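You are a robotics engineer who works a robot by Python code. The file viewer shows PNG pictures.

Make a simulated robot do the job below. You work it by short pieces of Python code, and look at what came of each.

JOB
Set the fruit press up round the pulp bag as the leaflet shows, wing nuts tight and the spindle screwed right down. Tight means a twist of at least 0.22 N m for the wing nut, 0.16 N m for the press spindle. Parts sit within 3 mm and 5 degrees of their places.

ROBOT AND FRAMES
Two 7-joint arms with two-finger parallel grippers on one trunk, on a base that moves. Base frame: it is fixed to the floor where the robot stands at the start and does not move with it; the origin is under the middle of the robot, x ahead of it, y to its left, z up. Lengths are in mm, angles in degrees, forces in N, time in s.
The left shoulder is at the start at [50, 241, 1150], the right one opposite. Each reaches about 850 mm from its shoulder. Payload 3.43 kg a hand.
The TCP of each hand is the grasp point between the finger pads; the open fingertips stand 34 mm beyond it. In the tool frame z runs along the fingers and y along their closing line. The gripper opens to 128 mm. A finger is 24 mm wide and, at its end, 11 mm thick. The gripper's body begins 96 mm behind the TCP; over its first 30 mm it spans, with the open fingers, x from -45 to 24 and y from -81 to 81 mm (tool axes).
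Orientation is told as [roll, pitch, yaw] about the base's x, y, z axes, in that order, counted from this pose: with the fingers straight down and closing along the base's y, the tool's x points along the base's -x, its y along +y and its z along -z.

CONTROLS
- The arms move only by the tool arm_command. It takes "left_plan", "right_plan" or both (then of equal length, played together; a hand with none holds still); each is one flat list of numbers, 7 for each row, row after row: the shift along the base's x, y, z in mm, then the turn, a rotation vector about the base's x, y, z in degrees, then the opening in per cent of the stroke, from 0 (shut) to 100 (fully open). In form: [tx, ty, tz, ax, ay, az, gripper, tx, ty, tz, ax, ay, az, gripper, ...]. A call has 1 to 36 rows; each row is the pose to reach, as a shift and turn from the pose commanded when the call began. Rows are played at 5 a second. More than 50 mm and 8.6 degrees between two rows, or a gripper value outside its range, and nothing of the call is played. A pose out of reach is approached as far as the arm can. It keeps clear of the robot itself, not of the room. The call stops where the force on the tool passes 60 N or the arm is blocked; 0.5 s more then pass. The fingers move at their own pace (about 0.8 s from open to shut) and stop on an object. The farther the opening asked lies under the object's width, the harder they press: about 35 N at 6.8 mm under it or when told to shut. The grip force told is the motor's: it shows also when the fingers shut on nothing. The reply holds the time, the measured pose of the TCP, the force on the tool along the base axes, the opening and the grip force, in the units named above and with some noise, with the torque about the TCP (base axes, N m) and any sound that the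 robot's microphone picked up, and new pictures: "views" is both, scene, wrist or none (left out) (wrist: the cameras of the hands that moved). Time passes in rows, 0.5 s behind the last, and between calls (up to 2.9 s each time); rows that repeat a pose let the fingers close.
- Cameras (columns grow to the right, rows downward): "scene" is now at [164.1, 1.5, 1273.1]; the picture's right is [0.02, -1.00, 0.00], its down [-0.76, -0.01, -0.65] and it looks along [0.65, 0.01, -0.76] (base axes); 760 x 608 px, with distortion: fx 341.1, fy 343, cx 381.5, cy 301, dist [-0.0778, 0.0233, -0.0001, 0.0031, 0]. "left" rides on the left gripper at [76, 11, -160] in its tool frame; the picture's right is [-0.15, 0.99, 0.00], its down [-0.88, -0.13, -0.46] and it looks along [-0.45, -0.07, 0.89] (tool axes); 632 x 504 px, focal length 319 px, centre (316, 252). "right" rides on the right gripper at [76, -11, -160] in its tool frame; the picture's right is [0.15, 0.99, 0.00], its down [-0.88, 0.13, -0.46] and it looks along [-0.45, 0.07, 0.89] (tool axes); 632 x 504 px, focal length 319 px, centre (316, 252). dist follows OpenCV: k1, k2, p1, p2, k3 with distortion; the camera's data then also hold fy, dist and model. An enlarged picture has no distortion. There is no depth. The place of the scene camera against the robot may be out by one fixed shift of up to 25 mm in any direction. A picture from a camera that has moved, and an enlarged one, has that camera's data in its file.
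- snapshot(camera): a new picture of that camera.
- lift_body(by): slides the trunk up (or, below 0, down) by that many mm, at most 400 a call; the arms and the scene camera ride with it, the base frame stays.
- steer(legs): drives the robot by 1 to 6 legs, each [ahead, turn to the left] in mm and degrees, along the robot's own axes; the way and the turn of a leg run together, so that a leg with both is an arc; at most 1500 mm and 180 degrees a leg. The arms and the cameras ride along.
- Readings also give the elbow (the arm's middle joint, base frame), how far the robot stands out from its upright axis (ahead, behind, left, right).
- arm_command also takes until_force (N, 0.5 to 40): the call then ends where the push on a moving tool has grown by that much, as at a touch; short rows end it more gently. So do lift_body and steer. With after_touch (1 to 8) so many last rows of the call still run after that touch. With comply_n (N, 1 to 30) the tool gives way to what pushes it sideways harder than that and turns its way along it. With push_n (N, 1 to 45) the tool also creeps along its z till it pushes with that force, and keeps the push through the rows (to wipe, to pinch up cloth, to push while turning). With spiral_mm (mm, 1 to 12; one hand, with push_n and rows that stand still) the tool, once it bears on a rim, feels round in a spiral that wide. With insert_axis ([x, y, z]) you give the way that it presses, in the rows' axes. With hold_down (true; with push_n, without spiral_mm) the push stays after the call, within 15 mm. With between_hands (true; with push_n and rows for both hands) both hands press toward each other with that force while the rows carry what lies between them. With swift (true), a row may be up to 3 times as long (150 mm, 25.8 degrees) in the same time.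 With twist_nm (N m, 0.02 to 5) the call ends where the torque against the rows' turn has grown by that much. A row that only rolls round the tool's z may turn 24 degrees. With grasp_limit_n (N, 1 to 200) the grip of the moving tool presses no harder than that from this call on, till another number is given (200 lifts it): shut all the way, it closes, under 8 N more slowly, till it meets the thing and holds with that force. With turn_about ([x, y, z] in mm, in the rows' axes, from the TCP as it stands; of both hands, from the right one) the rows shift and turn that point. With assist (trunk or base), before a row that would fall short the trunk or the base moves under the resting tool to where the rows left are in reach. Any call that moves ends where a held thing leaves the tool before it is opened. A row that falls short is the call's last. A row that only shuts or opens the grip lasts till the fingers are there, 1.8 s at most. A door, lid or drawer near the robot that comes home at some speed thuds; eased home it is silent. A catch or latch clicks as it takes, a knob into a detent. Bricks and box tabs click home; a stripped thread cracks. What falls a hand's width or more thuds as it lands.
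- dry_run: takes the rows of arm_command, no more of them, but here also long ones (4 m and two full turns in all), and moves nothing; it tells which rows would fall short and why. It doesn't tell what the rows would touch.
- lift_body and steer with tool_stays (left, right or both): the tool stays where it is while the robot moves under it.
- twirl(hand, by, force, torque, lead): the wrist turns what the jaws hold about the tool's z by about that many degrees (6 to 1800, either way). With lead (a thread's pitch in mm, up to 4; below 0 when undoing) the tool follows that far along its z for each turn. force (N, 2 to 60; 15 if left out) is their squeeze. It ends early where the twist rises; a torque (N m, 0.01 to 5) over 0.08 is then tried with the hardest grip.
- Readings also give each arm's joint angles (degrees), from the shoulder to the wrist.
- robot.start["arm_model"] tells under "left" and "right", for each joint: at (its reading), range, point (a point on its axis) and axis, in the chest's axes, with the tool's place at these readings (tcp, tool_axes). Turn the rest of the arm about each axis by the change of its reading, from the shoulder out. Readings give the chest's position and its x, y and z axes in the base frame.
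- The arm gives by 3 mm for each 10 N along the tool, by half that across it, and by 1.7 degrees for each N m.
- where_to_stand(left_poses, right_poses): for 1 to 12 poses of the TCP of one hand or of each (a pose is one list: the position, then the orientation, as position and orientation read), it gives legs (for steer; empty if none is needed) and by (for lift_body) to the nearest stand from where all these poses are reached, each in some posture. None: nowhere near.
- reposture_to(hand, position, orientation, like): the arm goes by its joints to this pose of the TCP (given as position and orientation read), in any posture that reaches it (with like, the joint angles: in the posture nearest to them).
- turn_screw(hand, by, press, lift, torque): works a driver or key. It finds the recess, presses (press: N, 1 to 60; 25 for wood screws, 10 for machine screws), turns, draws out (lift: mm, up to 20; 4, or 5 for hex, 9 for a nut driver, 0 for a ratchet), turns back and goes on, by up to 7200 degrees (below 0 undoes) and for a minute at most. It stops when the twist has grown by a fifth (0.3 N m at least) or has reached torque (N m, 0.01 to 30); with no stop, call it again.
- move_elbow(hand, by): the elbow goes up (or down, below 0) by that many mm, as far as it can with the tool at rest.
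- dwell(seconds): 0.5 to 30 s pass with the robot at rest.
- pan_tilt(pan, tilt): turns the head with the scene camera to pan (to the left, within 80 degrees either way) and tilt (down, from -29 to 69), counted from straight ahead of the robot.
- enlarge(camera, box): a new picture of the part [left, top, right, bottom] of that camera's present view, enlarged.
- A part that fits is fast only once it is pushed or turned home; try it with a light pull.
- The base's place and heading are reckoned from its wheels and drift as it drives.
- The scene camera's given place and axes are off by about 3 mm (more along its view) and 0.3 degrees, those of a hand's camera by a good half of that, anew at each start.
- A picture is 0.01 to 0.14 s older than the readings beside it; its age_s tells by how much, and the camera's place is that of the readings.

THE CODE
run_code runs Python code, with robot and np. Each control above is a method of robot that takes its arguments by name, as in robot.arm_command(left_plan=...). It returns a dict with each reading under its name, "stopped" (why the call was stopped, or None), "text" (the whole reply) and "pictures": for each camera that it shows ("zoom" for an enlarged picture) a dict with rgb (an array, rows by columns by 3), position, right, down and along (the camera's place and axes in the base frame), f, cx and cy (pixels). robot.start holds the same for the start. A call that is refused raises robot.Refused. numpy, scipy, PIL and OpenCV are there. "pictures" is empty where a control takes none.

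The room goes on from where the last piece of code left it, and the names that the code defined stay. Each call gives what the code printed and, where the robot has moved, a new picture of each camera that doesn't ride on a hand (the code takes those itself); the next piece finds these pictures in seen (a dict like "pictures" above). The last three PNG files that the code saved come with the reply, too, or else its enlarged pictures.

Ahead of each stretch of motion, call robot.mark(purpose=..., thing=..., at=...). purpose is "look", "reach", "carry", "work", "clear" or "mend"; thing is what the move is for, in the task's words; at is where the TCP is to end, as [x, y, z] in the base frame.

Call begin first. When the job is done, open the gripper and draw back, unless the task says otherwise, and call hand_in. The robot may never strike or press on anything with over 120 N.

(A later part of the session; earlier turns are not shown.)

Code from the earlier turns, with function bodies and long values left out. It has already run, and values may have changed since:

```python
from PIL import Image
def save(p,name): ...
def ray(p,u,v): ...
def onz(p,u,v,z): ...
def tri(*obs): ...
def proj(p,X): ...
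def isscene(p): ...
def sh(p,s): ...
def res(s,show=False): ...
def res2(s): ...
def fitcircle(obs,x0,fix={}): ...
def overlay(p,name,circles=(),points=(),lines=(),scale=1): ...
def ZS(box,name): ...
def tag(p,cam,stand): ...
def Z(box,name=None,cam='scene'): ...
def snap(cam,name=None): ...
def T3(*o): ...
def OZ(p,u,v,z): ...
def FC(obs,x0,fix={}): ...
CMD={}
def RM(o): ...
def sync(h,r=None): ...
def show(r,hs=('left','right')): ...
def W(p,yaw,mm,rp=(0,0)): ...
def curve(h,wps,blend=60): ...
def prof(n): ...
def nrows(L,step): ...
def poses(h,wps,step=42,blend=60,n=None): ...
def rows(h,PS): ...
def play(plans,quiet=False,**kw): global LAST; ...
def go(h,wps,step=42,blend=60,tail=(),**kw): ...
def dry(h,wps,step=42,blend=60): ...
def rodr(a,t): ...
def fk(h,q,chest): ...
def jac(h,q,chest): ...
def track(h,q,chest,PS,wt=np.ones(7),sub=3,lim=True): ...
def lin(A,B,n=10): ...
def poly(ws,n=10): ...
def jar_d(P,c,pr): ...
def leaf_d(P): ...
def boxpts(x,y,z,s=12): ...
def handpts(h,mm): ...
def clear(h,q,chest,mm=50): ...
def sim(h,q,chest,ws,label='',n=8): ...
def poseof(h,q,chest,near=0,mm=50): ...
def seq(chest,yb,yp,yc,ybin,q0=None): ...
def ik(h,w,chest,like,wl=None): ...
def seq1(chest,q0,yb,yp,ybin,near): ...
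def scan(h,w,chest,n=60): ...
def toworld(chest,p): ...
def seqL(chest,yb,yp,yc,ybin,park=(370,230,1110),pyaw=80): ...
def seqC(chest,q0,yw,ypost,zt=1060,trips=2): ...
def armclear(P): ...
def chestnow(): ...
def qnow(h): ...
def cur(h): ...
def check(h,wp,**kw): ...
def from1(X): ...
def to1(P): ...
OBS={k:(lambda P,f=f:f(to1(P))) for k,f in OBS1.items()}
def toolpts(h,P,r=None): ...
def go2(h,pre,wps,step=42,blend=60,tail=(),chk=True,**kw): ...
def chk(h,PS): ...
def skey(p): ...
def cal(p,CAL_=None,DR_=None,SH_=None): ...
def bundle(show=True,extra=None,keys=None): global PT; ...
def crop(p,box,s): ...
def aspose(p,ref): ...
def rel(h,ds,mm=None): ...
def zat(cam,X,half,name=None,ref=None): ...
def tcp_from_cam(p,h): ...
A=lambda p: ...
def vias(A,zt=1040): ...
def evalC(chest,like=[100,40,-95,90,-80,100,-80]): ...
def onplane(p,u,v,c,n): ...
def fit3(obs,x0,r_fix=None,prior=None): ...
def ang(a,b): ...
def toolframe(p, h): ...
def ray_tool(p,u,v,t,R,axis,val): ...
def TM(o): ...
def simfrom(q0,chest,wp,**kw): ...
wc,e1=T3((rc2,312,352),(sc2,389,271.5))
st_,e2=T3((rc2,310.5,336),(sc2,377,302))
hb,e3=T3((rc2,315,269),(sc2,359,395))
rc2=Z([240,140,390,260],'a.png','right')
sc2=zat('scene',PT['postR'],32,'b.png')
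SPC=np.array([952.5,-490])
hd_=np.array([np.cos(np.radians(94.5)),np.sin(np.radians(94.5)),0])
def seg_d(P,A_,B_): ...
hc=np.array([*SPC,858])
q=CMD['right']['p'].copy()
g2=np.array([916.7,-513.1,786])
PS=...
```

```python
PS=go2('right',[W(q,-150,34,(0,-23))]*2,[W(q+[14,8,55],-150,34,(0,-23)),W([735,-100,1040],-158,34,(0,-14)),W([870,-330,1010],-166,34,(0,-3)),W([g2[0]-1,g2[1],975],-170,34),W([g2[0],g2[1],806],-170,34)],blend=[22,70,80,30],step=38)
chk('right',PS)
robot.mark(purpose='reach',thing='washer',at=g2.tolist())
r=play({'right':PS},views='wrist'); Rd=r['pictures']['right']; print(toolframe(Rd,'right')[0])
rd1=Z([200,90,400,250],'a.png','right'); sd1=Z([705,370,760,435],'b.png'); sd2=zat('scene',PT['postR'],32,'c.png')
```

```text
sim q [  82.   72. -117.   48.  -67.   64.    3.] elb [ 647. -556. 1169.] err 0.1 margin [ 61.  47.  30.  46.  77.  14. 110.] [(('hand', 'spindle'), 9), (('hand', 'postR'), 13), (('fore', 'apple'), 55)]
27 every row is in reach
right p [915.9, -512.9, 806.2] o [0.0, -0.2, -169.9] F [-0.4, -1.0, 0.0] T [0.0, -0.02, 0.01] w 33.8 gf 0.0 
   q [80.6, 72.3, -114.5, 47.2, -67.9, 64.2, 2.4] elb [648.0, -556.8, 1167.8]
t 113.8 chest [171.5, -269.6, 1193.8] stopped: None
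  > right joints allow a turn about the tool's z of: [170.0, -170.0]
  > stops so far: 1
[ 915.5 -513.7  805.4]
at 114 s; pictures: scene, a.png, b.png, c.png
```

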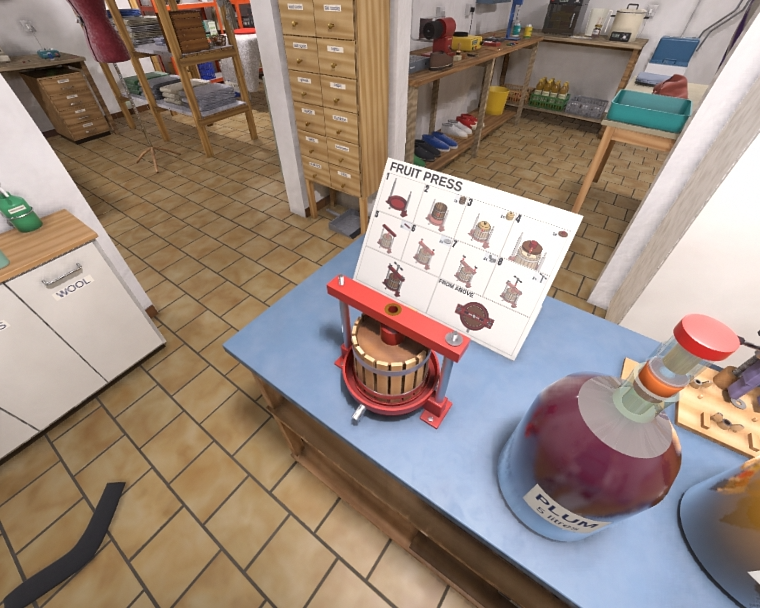

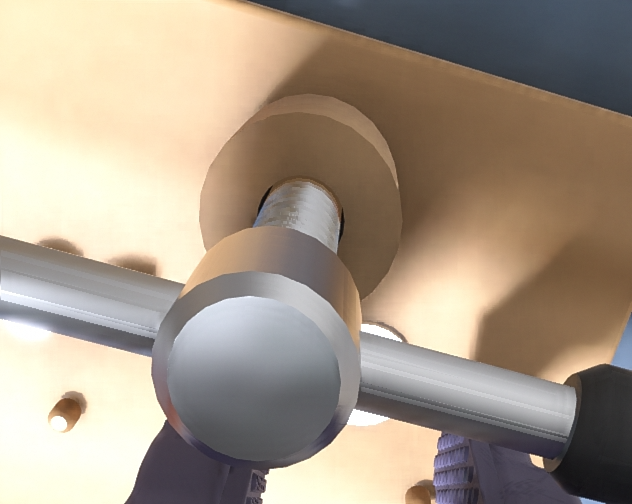

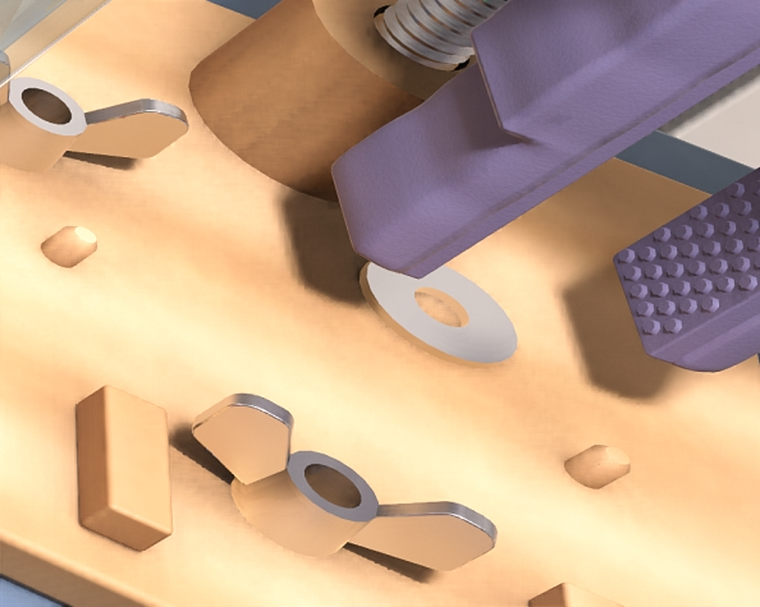

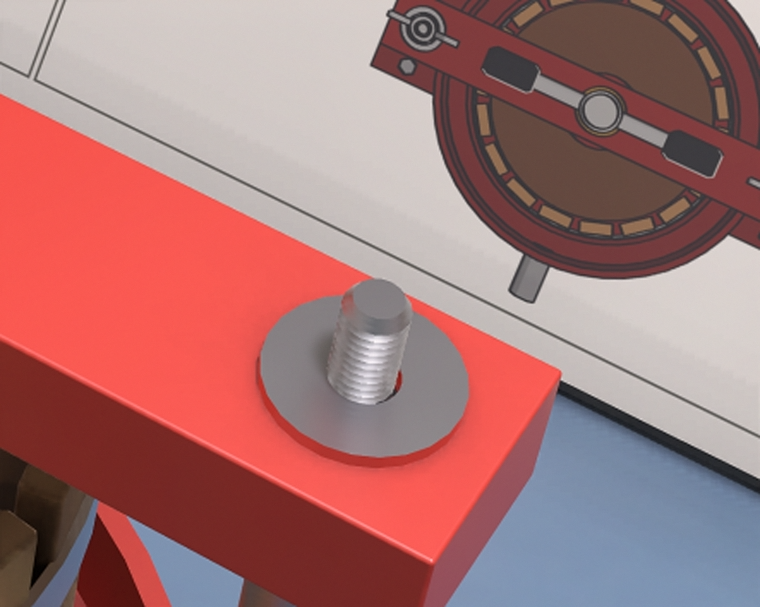

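```python
t,R=toolframe(Rd,'right'); wv=OZ(rd1,360,374,754.1); print(wv,R.T@(wv-t))
d=(wv-t)[:2]; d=np.clip(d,-2.5,2.5); print(d)
r=play({'right':rel('right',[(d[0],d[1],-z) for z in (4.5,9.5,14,17,19,20.5,21.7,22.7,23.7,24.7,25.7)])},until_force=3)
print(toolframe(snap('right'),'right')[0])
rd2=Z([240,140,390,260],'a.png','right'); sd1=Z([705,370,760,435],'b.png')
```

```text
[ 917.5 -513.   754.1] [ 2.3 -0.3 51.3]
[2.  0.7]
right p [918.5, -511.8, 786.1] o [0.0, -0.1, -169.7] F [0.5, -0.3, 0.1] T [-0.02, 0.02, 0.01] w 33.8 gf 0.0 
   q [76.0, 69.3, -113.7, 42.6, -64.4, 62.3, 0.0] elb [650.0, -542.1, 1156.9]
t 116.0 chest [171.4, -269.6, 1193.7] stopped: stopped in row 8 (right hand): the force on the tool changed by as much as was asked; the commanded pose now lies on the row's line, as far along as the tool got
  > right joints allow a turn about the tool's z of: [170.0, -170.0]
  > stops so far: 1
  > stopped in row 8 (right hand): the force on the tool changed by as much as was asked; the commanded pose now lies on the row's line, as far along as the tool got
[ 917.4 -512.   785.2]
at 116 s; pictures: scene, a.png, b.png
```

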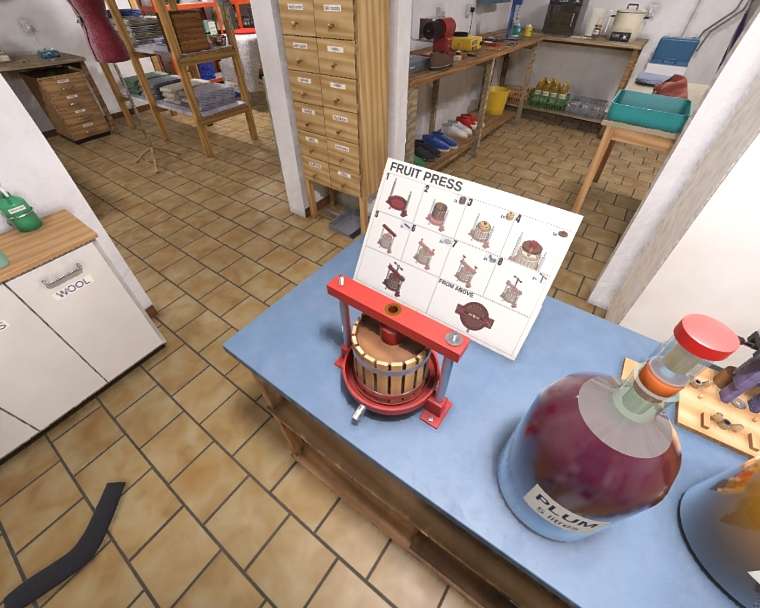

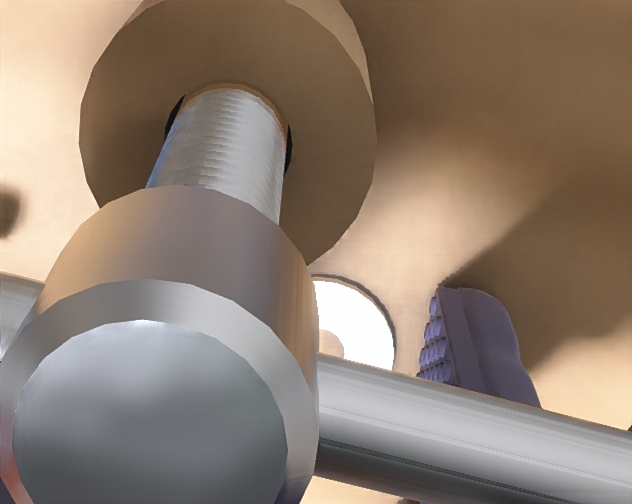

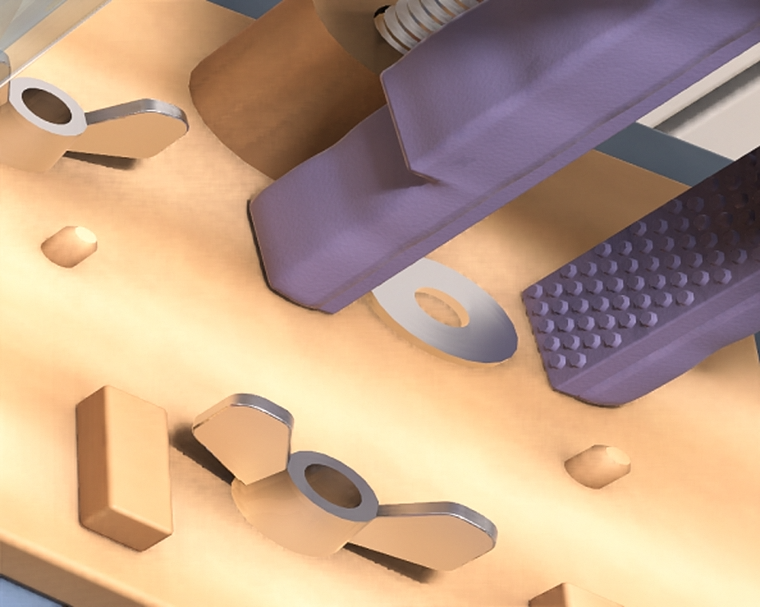

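```python
CMD['right']['o']=np.array([0,0,-170.]); CMD['right']['p']=np.array([917.8,-512.2,785.7])
r=play({'right':rel('right',[(0,0,-0.3)]*3,mm=0)},grasp_limit_n=11)
rd3=Z([240,140,390,260],'a.png','right'); sd3=Z([715,380,760,425],'b.png')
wp=[W([916.5,-512.4,960],-170,0),W([865,-320,1020],-160,0),W([740,-60,1040],-145,0),W([*PT['postL'][:2],1040],-135,0),W([*PT['postL'][:2],1004],-135,0)]
check('right',wp,blend=[30,80,70,18],step=38)
```

```text
right p [918.4, -512.9, 785.9] o [0.0, -0.1, -170.2] F [-0.9, 0.0, 0.3] T [0.01, 0.02, -0.04] w 21.7 gf 9.3 
   q [76.0, 69.5, -113.7, 43.0, -64.6, 62.1, 0.5] elb [651.4, -544.2, 1154.4]
t 117.8 chest [171.5, -269.6, 1193.8] stopped: None
  > left_mean force: [-0.02, -0.2, 0.26]
  > right_mean force: [0.04, -0.47, 0.03]
  > right joints allow a turn about the tool's z of: [170.0, -170.0]
  > stops so far: 1
sim q [  99.  -10. -100.   38.  -76.   90.   44.] elb [ 545. -161. 1236.] err 0.3 margin [ 61.  13.  33.  35.  77.  22. 123.] [(('hand', 'spindle'), 9), (('hand', 'postL'), 10), (('fore', 'apple'), 47)]
29 rows: every row is in reach
at 118 s; pictures: scene, a.png, b.png
```

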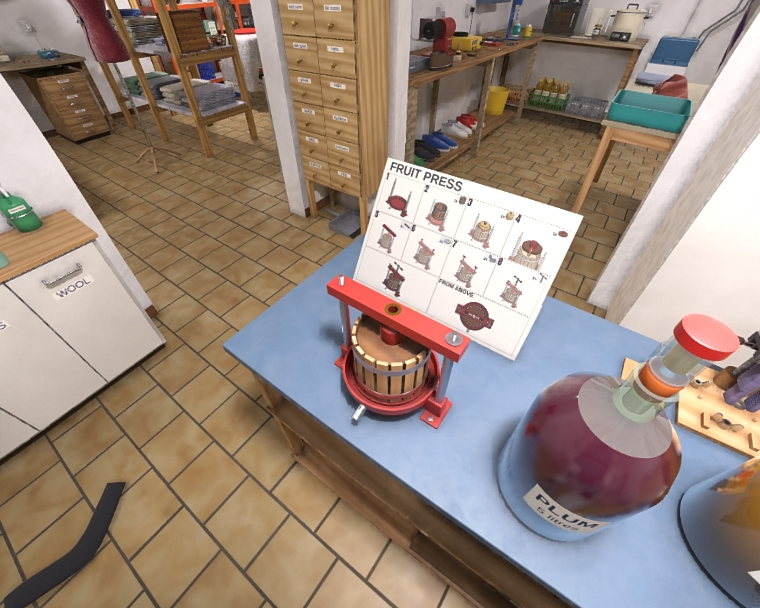

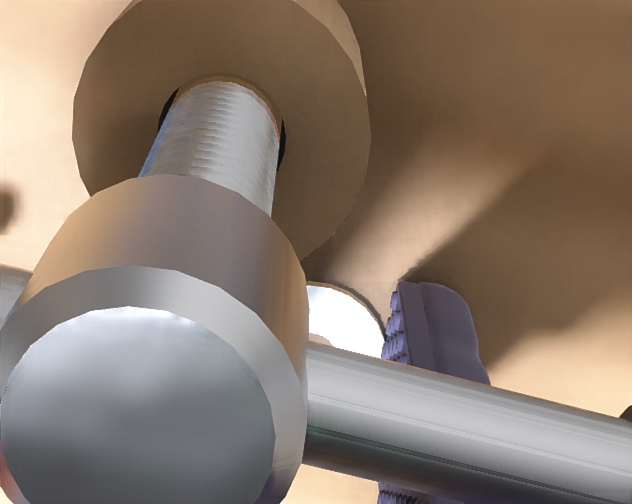

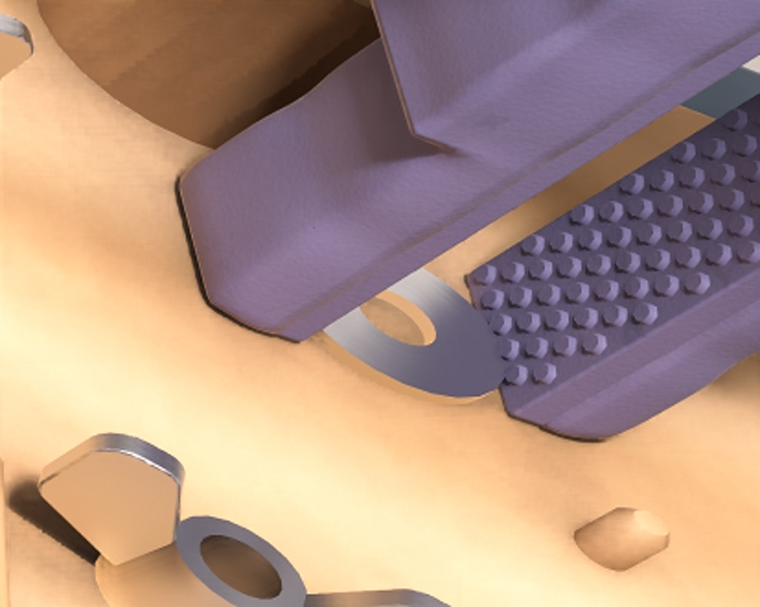

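```python
robot.mark(purpose='carry',thing='washer',at=[PT['postL'][0],PT['postL'][1],984])
r=play({'right':rel('right',[(0,0,4),(-0.3,0,12),(-0.5,0,20)])})
rd3=Z([240,140,390,260],'a.png','right'); sd3=Z([715,380,760,425],'b.png')
```

```text
right p [918.3, -512.9, 804.4] o [0.0, -0.1, -170.2] F [-0.4, 1.5, 0.3] T [0.02, -0.02, -0.02] w 21.7 gf 9.3 
   q [79.6, 71.7, -113.7, 46.1, -67.6, 64.2, 2.2] elb [647.2, -548.9, 1165.2]
t 118.8 chest [171.5, -269.6, 1193.8] stopped: None
  > right joints allow a turn about the tool's z of: [170.0, -170.0]
  > stops so far: 1
at 119 s; pictures: scene, a.png, b.png
```

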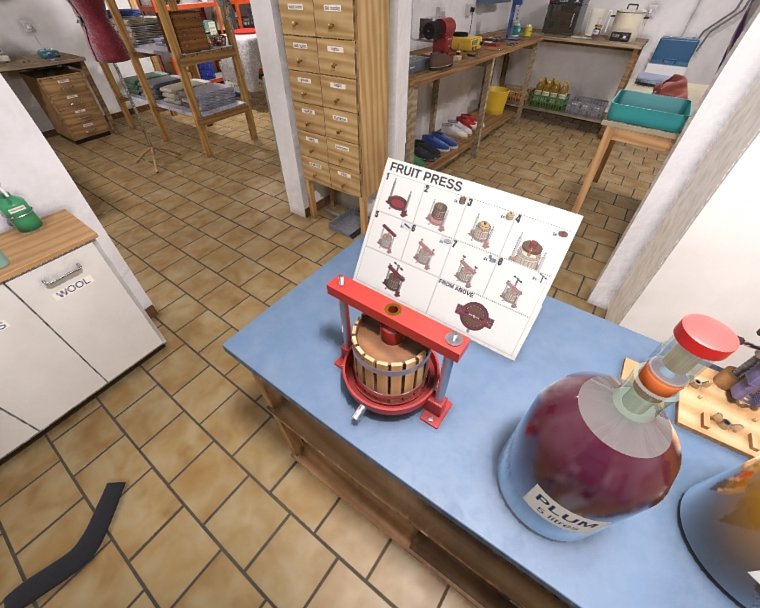

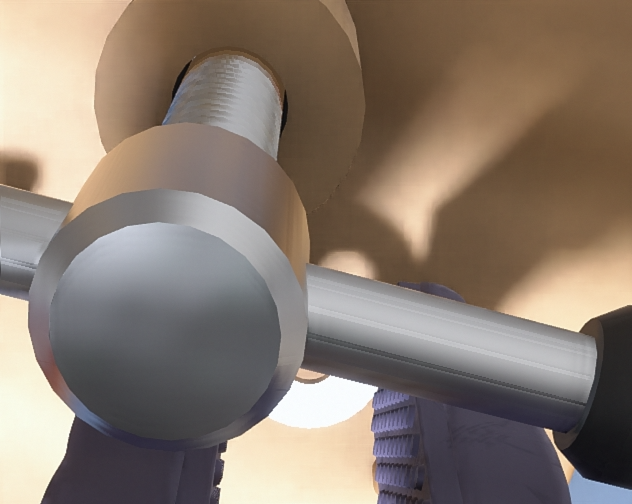

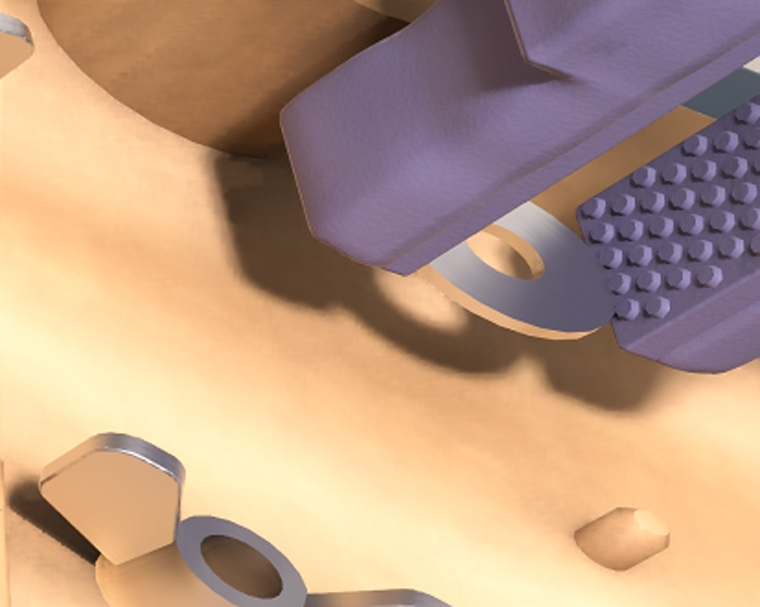

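```python
pL=PT['postL']+[0.8,0.5,0]
wp=[W([916.5,-512.4,960],-170,0),W([865,-320,1020],-160,0),W([740,-60,1040],-145,0),W([*pL[:2],1040],-135,0),W([*pL[:2],1002.5],-135,0)]
r=go('right',wp,blend=[30,80,70,18],step=38,tail=[0],views='wrist'); Re=r['pictures']['right']; save(Re,'c.png'); print(toolframe(Re,'right')[0])
re1=Z([240,140,390,260],'a.png','right'); se1=zat('scene',PT['postL'],30,'b.png')
```

```text
right p [570.8, 139.1, 1002.0] o [0.2, 0.1, -135.2] F [-0.2, -0.7, -0.3] T [-0.02, -0.04, 0.01] w 21.7 gf 9.6 
   q [98.1, -9.0, -98.7, 38.9, -77.4, 90.0, 44.8] elb [547.5, -161.6, 1233.4]
t 124.7 chest [171.4, -269.5, 1194.3] stopped: None
  > right joints allow a turn about the tool's z of: [130.0, -210.0]
  > stops so far: 1
[ 569.2  139.3 1001.8]
at 125 s; pictures: scene, c.png, a.png, b.png
```

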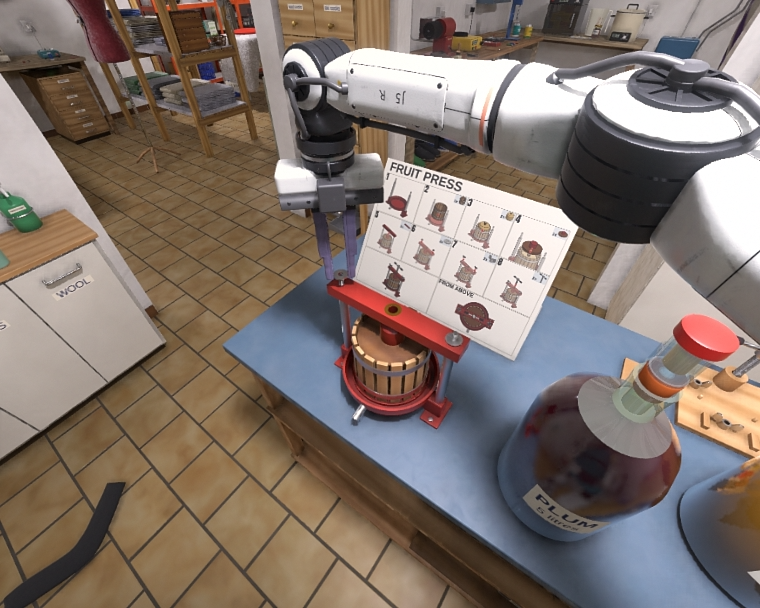

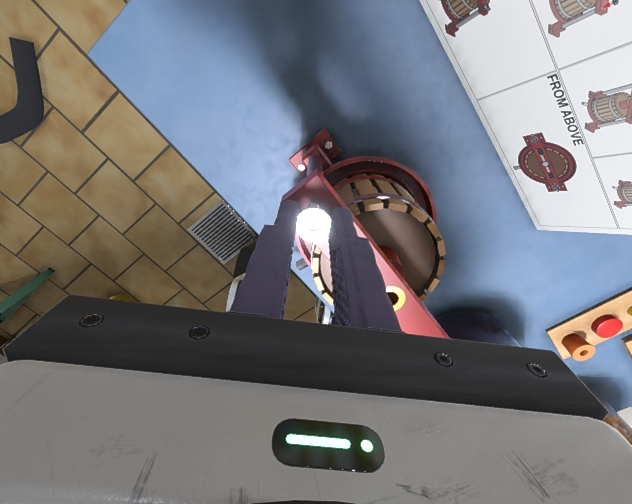

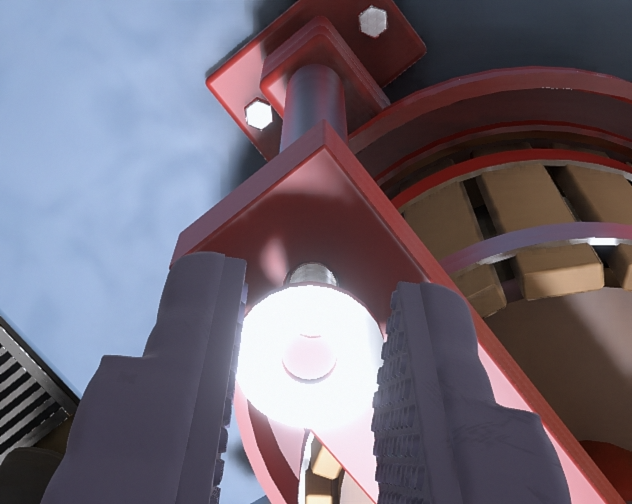

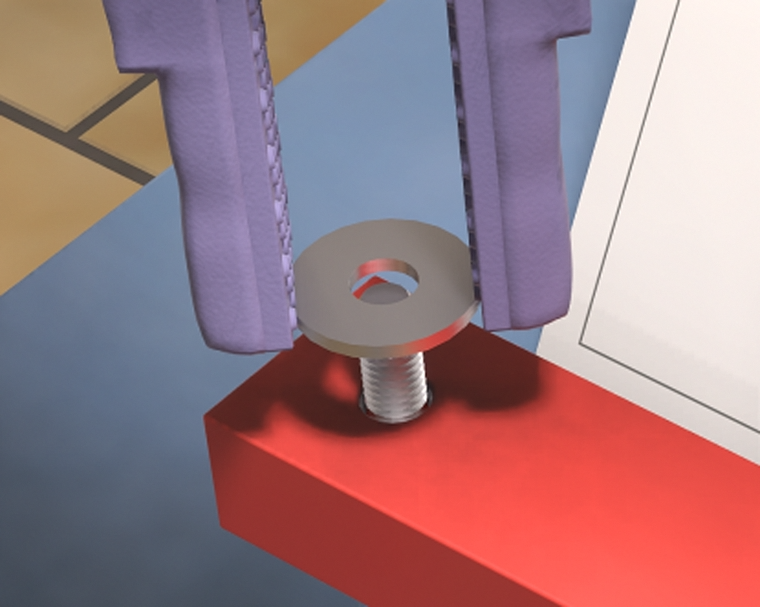

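```python
g=crop(re1,(220,240,400,440),4).astype(float); g=np.clip((g/255)**8*255,0,255).astype(np.uint8); Image.fromarray(g).save('a.png')
wc,e1=T3((re1,310,357),(se1,384.5,281.5)); st_,e2=T3((re1,310,318),(se1,383,297)); hb,e3=T3((re1,312,285),(se1,396,401))
print(wc,e1,st_,e2,hb,e3,st_-wc)
C=[[*st_,3],[st_[0],st_[1],st_[2]-1,4],[st_[0],st_[1],st_[2]-16,4],[*wc,4.3],[*wc,12]]
overlay(cal(re1),'b.png',circles=C,scale=1.5); overlay(cal(se1),'c.png',circles=C)
```

```text
[567.9 137.4 969.2] [0.25997729920807866, 0.25997729920812396] [570.4 140.7 963.1] [0.3328599985300331, 0.33285999852990844] [570.3 140.3 945.8] [0.27974348385296455, 0.2797434838529413] [ 2.6  3.3 -6.1]
at 125 s; pictures: a.png, b.png, c.png
```

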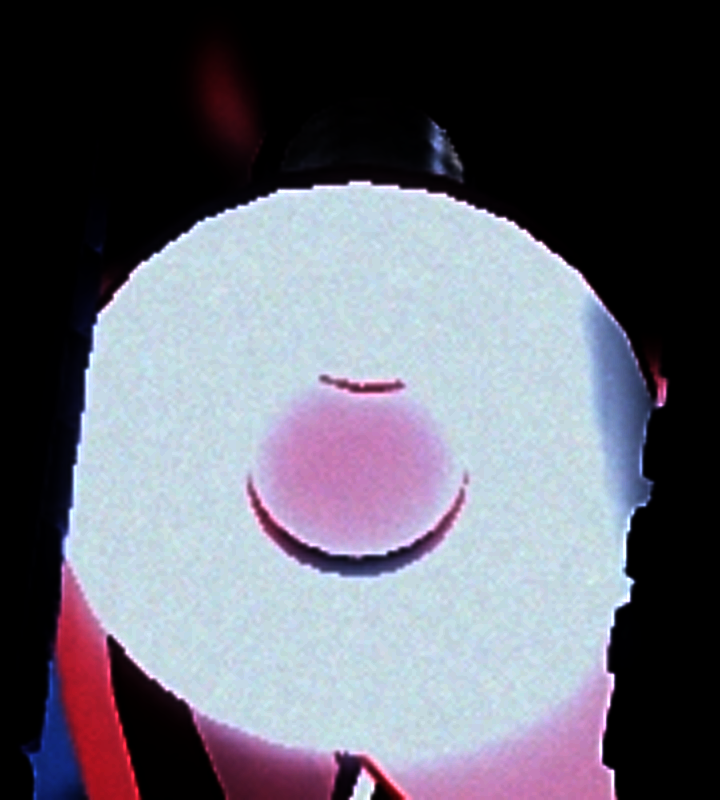

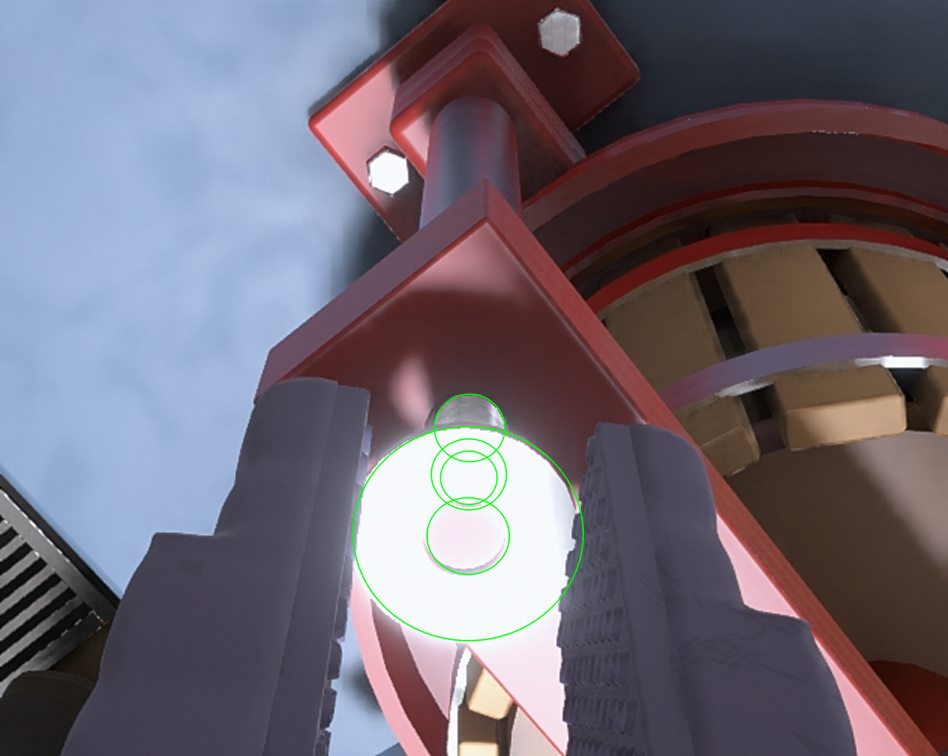

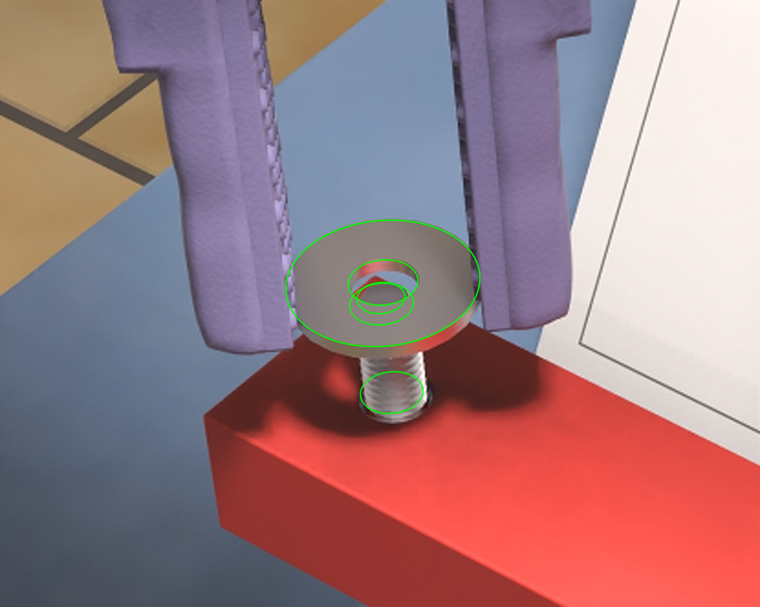

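```python
r=play({'right':rel('right',[(1.7,2.1,-1.2),(2.4,3.0,-2.4)])})
re2=Z([240,140,390,260],None,'right'); se2=zat('scene',PT['postL'],30,'b.png')
g=crop(re2,(220,240,400,440),4).astype(float); g=np.clip((g/255)**4*255,0,255).astype(np.uint8); Image.fromarray(g).save('a.png')
```

```text
right p [571.6, 142.0, 998.8] o [0.0, 0.2, -135.3] F [0.1, 0.1, -0.8] T [0.02, 0.01, -0.01] w 21.7 gf 9.5 
   q [97.7, -10.0, -98.8, 36.6, -77.5, 90.0, 43.6] elb [542.4, -160.7, 1230.9]
t 125.5 chest [171.5, -269.6, 1194.3] stopped: None
  > right joints allow a turn about the tool's z of: [130.0, -210.0]
  > stops so far: 1
at 126 s; pictures: scene, b.png, a.png
```

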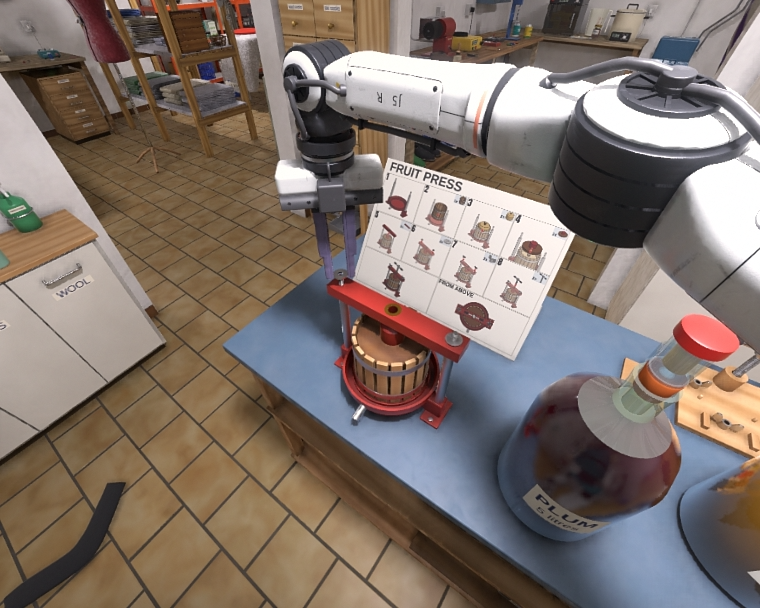

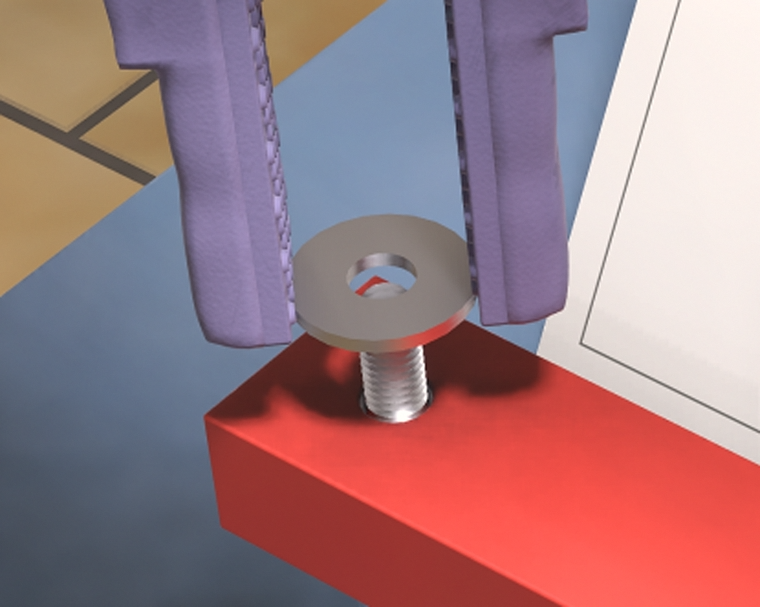

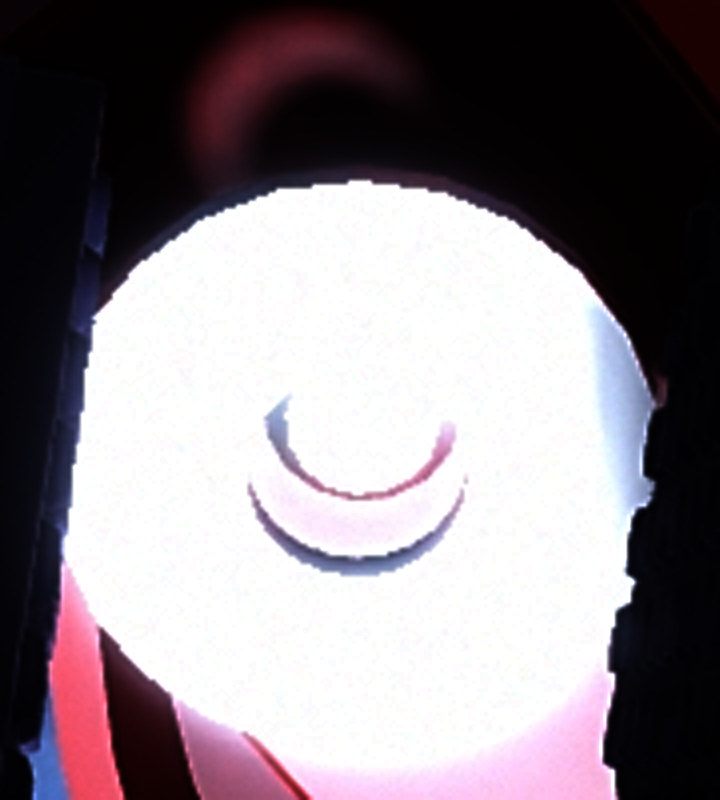

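```python
wc,e1=T3((re2,309.5,357.5),(se2,382.5,275.5)); st_,e2=T3((re2,310.5,345),(se2,383,297)); d=st_-wc; print(wc,st_,d)
assert np.abs(d[:2]).max()<1.2
r=play({'right':rel('right',[(d[0]*0.8,d[1]*0.8,-z) for z in (1,2.2,3.4,5,7.5,10.5,13,14.5)])},until_force=2.5)
re2=Z([240,140,390,260],'a.png','right'); se2=zat('scene',PT['postL'],30,'b.png')
```

```text
[569.7 140.2 967.3] [570.  140.7 963.3] [ 0.3  0.4 -3.9]
right p [571.6, 142.0, 985.9] o [0.0, 0.2, -135.3] F [1.5, -0.5, -0.1] T [0.0, -0.03, 0.0] w 21.7 gf 9.1 
   q [96.4, -9.8, -99.3, 37.3, -78.0, 88.7, 43.9] elb [544.2, -156.2, 1223.5]
t 127.6 chest [171.5, -269.6, 1194.3] stopped: None
  > right joints allow a turn about the tool's z of: [130.0, -210.0]
  > stops so far: 1
at 128 s; pictures: scene, a.png, b.png
```

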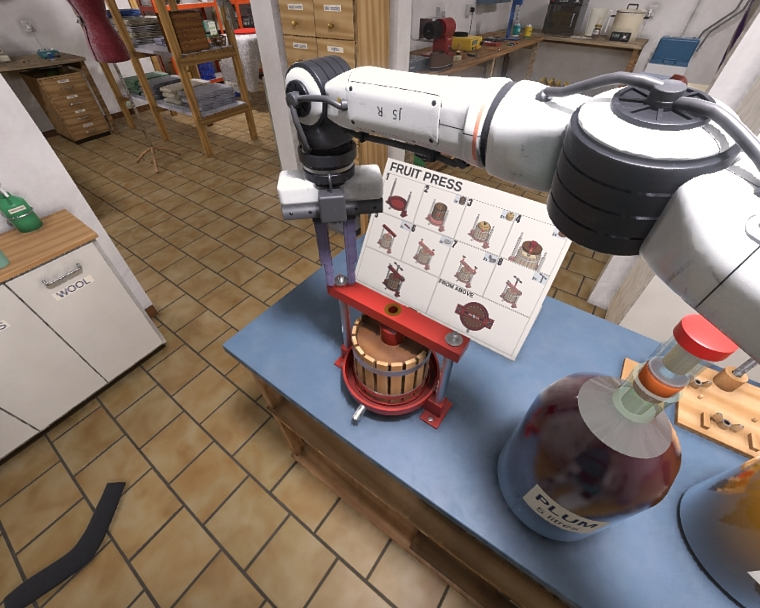

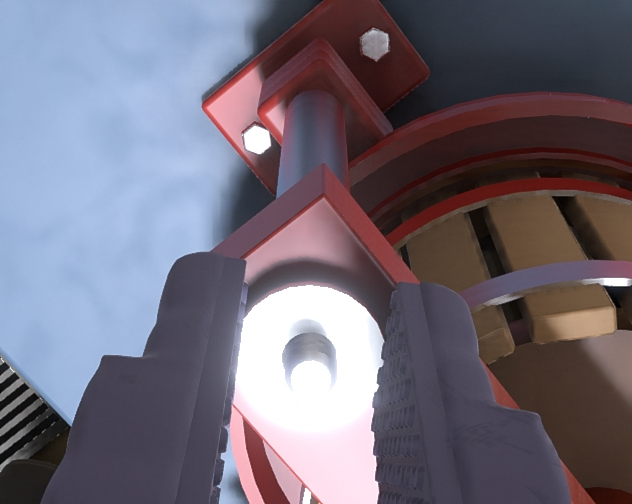

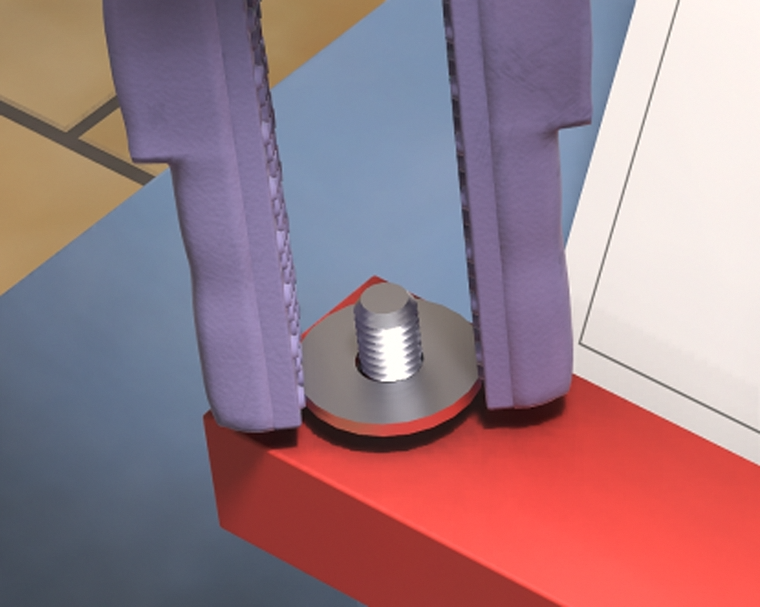

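```python
STUD={'L':np.array([570.2,140.7,963.2]),'R':np.array([576.1,-59.5,962.8])}
CMD['right']['p']=(CMD['right']['p']+np.array(r['right_position'])+toolframe(re2,'right')[0])/3; q=CMD['right']['p'].copy(); print(q)
n1=PT['n1']
PS=go2('right',[W(q+[0,0,-1],-135,34)]*2,[W(q+[0,0,58],-135,36),W([740,-60,1040],-150,50),W([855,-310,1015],-172,50),W([n1[0]+8,n1[1],950],-187.2,50),W([n1[0],n1[1],818],-187.2,50)],blend=[22,70,80,45],step=40)
chk('right',PS)
robot.mark(purpose='reach',thing='wing nut',at=[n1[0],n1[1],793])
r=play({'right':PS},views='wrist',grasp_limit_n=200); Rf=r['pictures']['right']; print(toolframe(Rf,'right')[0])
rf1=Z([240,140,390,260],'a.png','right'); sf1=Z([695,390,750,445],'b.png'); sf2=zat('scene',PT['postL'],30,'c.png')
```

```text
[571.8 142.4 985.8]
sim q [  92.   86. -120.   77.  -83.   63.   39.] elb [ 608. -615. 1186.] err 0.2 margin [ 63.  12.  27.  32.  75.  21. 120.] [(('hand', 'postL'), 13), (('fore', 'apple'), 46), (('hand', 'apple'), 47)]
28 every row is in reach
right p [848.8, -488.2, 818.8] o [0.0, 0.2, 173.0] F [0.2, -0.1, 0.0] T [-0.03, 0.02, 0.01] w 48.6 gf 0.0 
   q [87.2, 86.2, -113.5, 77.1, -83.9, 64.3, 38.8] elb [608.6, -615.5, 1183.1]
t 133.6 chest [171.4, -269.6, 1192.7] stopped: None
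  > right joints allow a turn about the tool's z of: [130.0, -210.0]
  > stops so far: 1
[ 847.  -489.8  818.6]
at 134 s; pictures: scene, a.png, b.png, c.png
```

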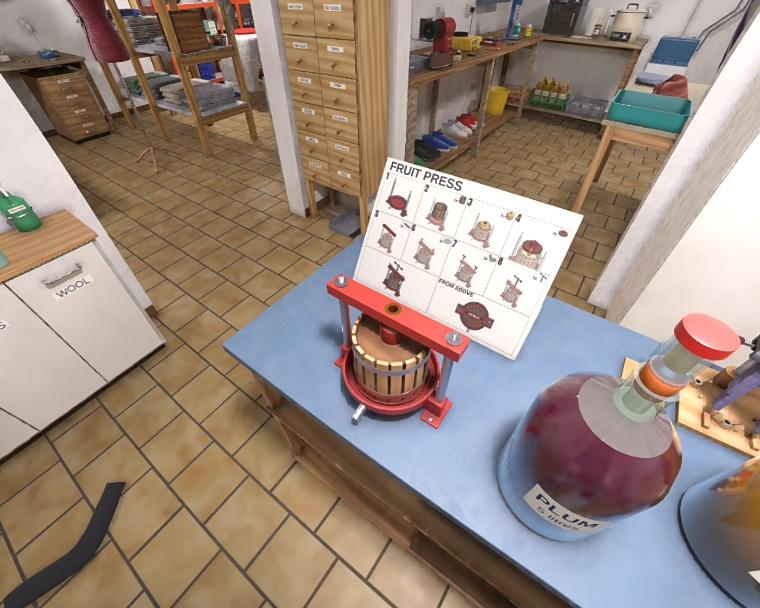

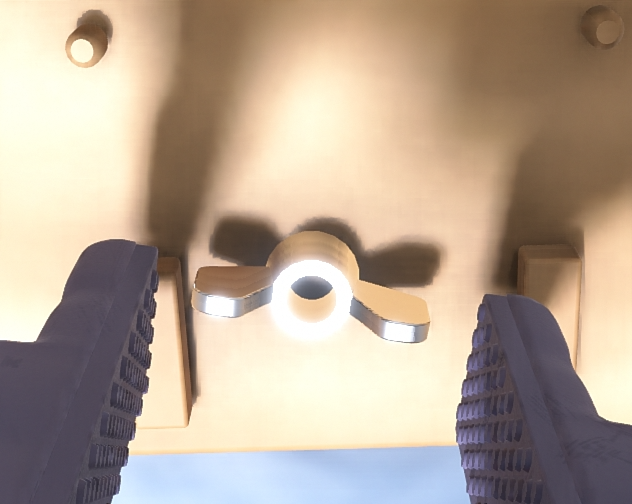

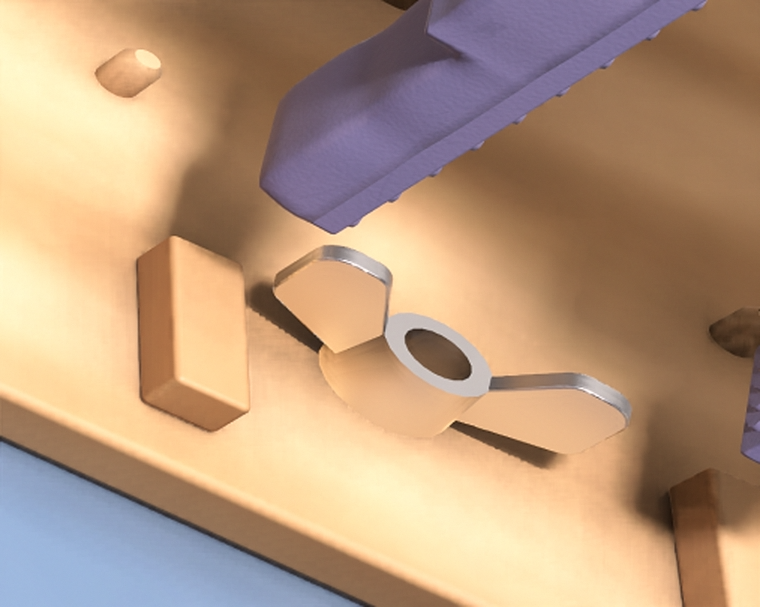

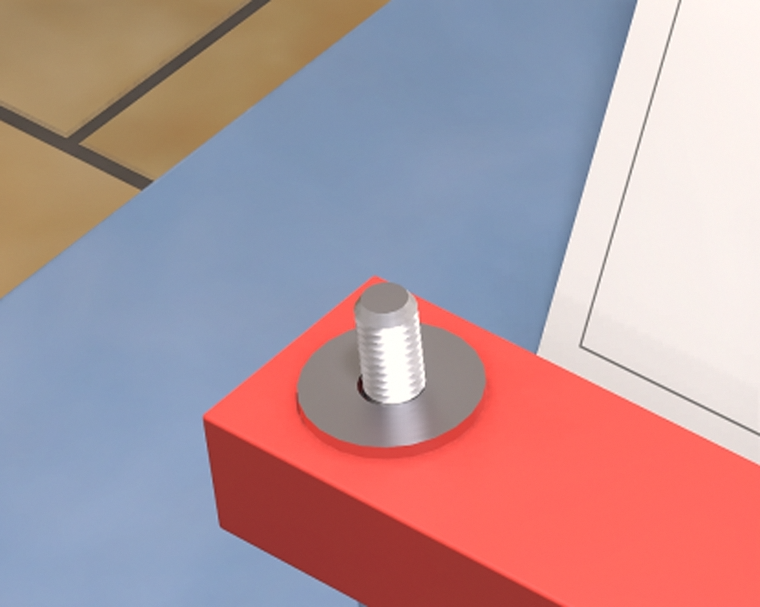

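```python
t,R=toolframe(Rf,'right'); nv,e=T3((rf1,311.5,299),(sf1,438,354.5)); print(nv,e,R.T@(nv-t))
a_,b_=OZ(rf1,218,305,nv[2]+9),OZ(rf1,400,333,nv[2]+9); wa=ang(a_,b_); ty=np.degrees(np.arctan2(-R[1,1],-R[0,1])); print(wa,ty,(a_+b_)/2)
print('mid bump',ray_tool(rf1,470,360,t,R,2,31.5))
d=(nv-t); dz=(nv[2]-12+7+34)-t[2]; print(d,dz)
r=play({'right':rel('right',[(d[0]*f,d[1]*f,dz*g,(wa-ty)*f) for f,g in ((.6,.2),(1,.55),(1,.85),(1,1))])})
rf2=Z([240,140,390,260],'a.png','right'); sf2=Z([695,390,750,445],'b.png')
```

```text
[ 846.8 -489.4  764.9] [0.351229323277134, 0.3512293232770314] [-0.3 -0.3 53.7]
82.19710897359556 83.01369807129572 [ 846.4 -489.4  773.9]
mid bump [ 1.3 24.8 31.5]
[ -0.2   0.4 -53.7] -24.740197046057915
right p [846.7, -489.7, 794.4] o [0.0, 0.2, 172.2] F [-0.7, -0.5, 4.1] T [-0.01, 0.02, 0.01] w 48.5 gf 0.2 
   q [83.7, 84.0, -114.9, 74.9, -81.8, 59.8, 38.9] elb [612.5, -608.4, 1176.4]
t 134.7 chest [172.0, -270.1, 1191.6] stopped: None
  > right joints allow a turn about the tool's z of: [130.0, -210.0]
  > stops so far: 1
at 135 s; pictures: scene, a.png, b.png
```

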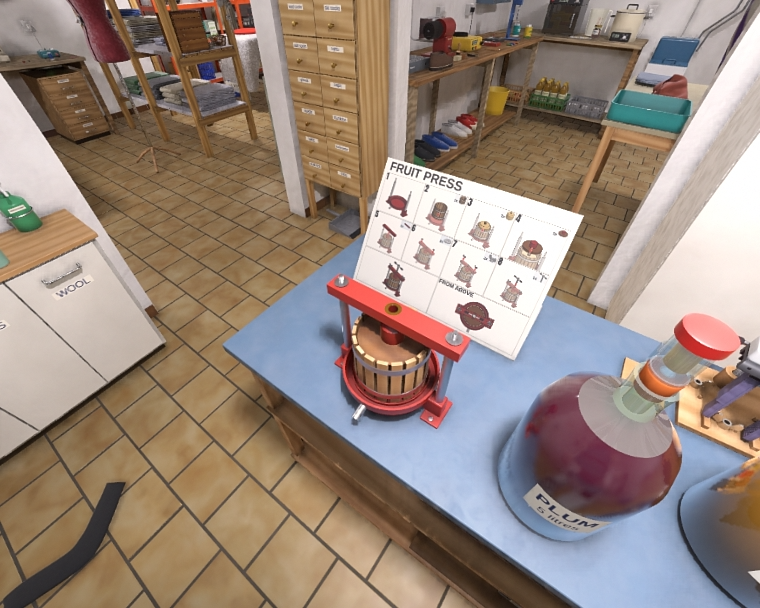

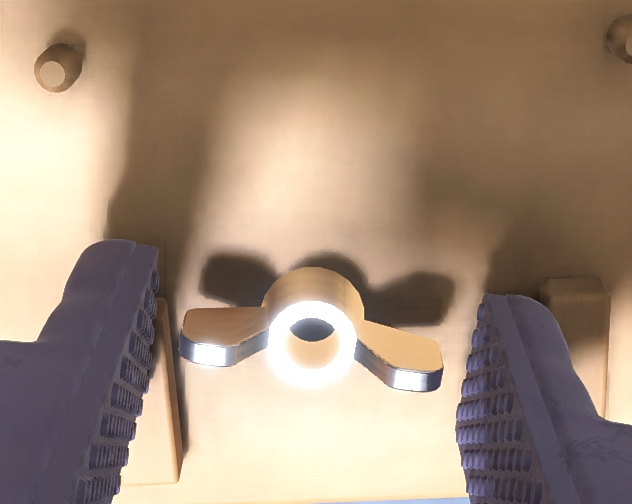

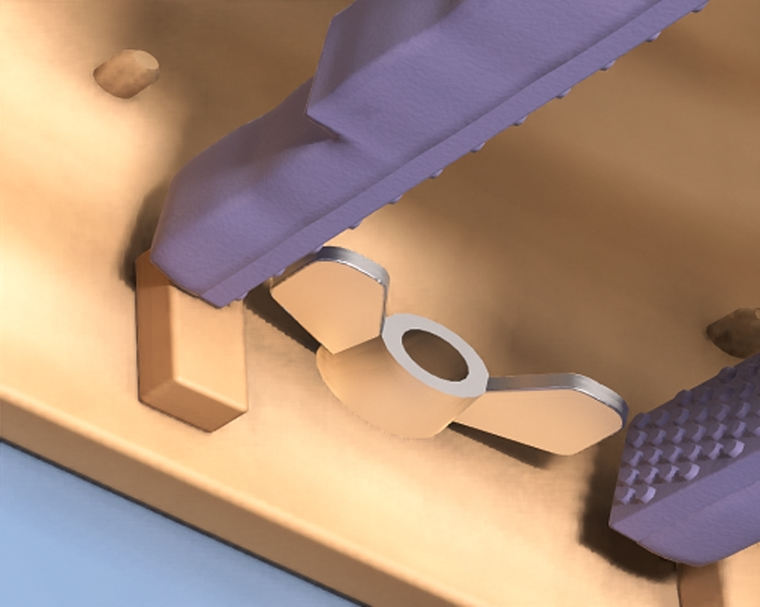

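```python
t,R=toolframe(rf2,'right'); nv,e=T3((rf2,311,344),(sf2,435,355.5)); print(nv,e,R.T@(nv-t))
r=play({'right':rel('right',[(-0.6,0.1,2.7)])+rel('right',[(-0.6,0.1,2.7)]*2,mm=0)})
rf3=Z([240,140,390,260],'a.png','right'); sf3=Z([695,390,750,445],'b.png')
```

```text
[ 847.  -488.4  764.6] [0.6694477727449646, 0.6694477727448377] [ 0.9  0.5 29.4]
right p [847.1, -488.2, 795.5] o [0.0, 0.1, 172.2] F [-0.1, 0.3, 0.7] T [-0.01, 0.02, -0.02] w 38.8 gf 34.7 
   q [83.9, 84.3, -114.7, 75.3, -82.0, 60.1, 39.1] elb [612.0, -605.1, 1181.4]
t 135.8 chest [171.8, -269.0, 1192.8] stopped: None
  > left_mean force: [-0.3, -0.03, -0.28]
  > right_mean force: [-0.08, 0.11, 0.05]
  > right joints allow a turn about the tool's z of: [130.0, -210.0]
  > stops so far: 1
at 136 s; pictures: scene, a.png, b.png
```

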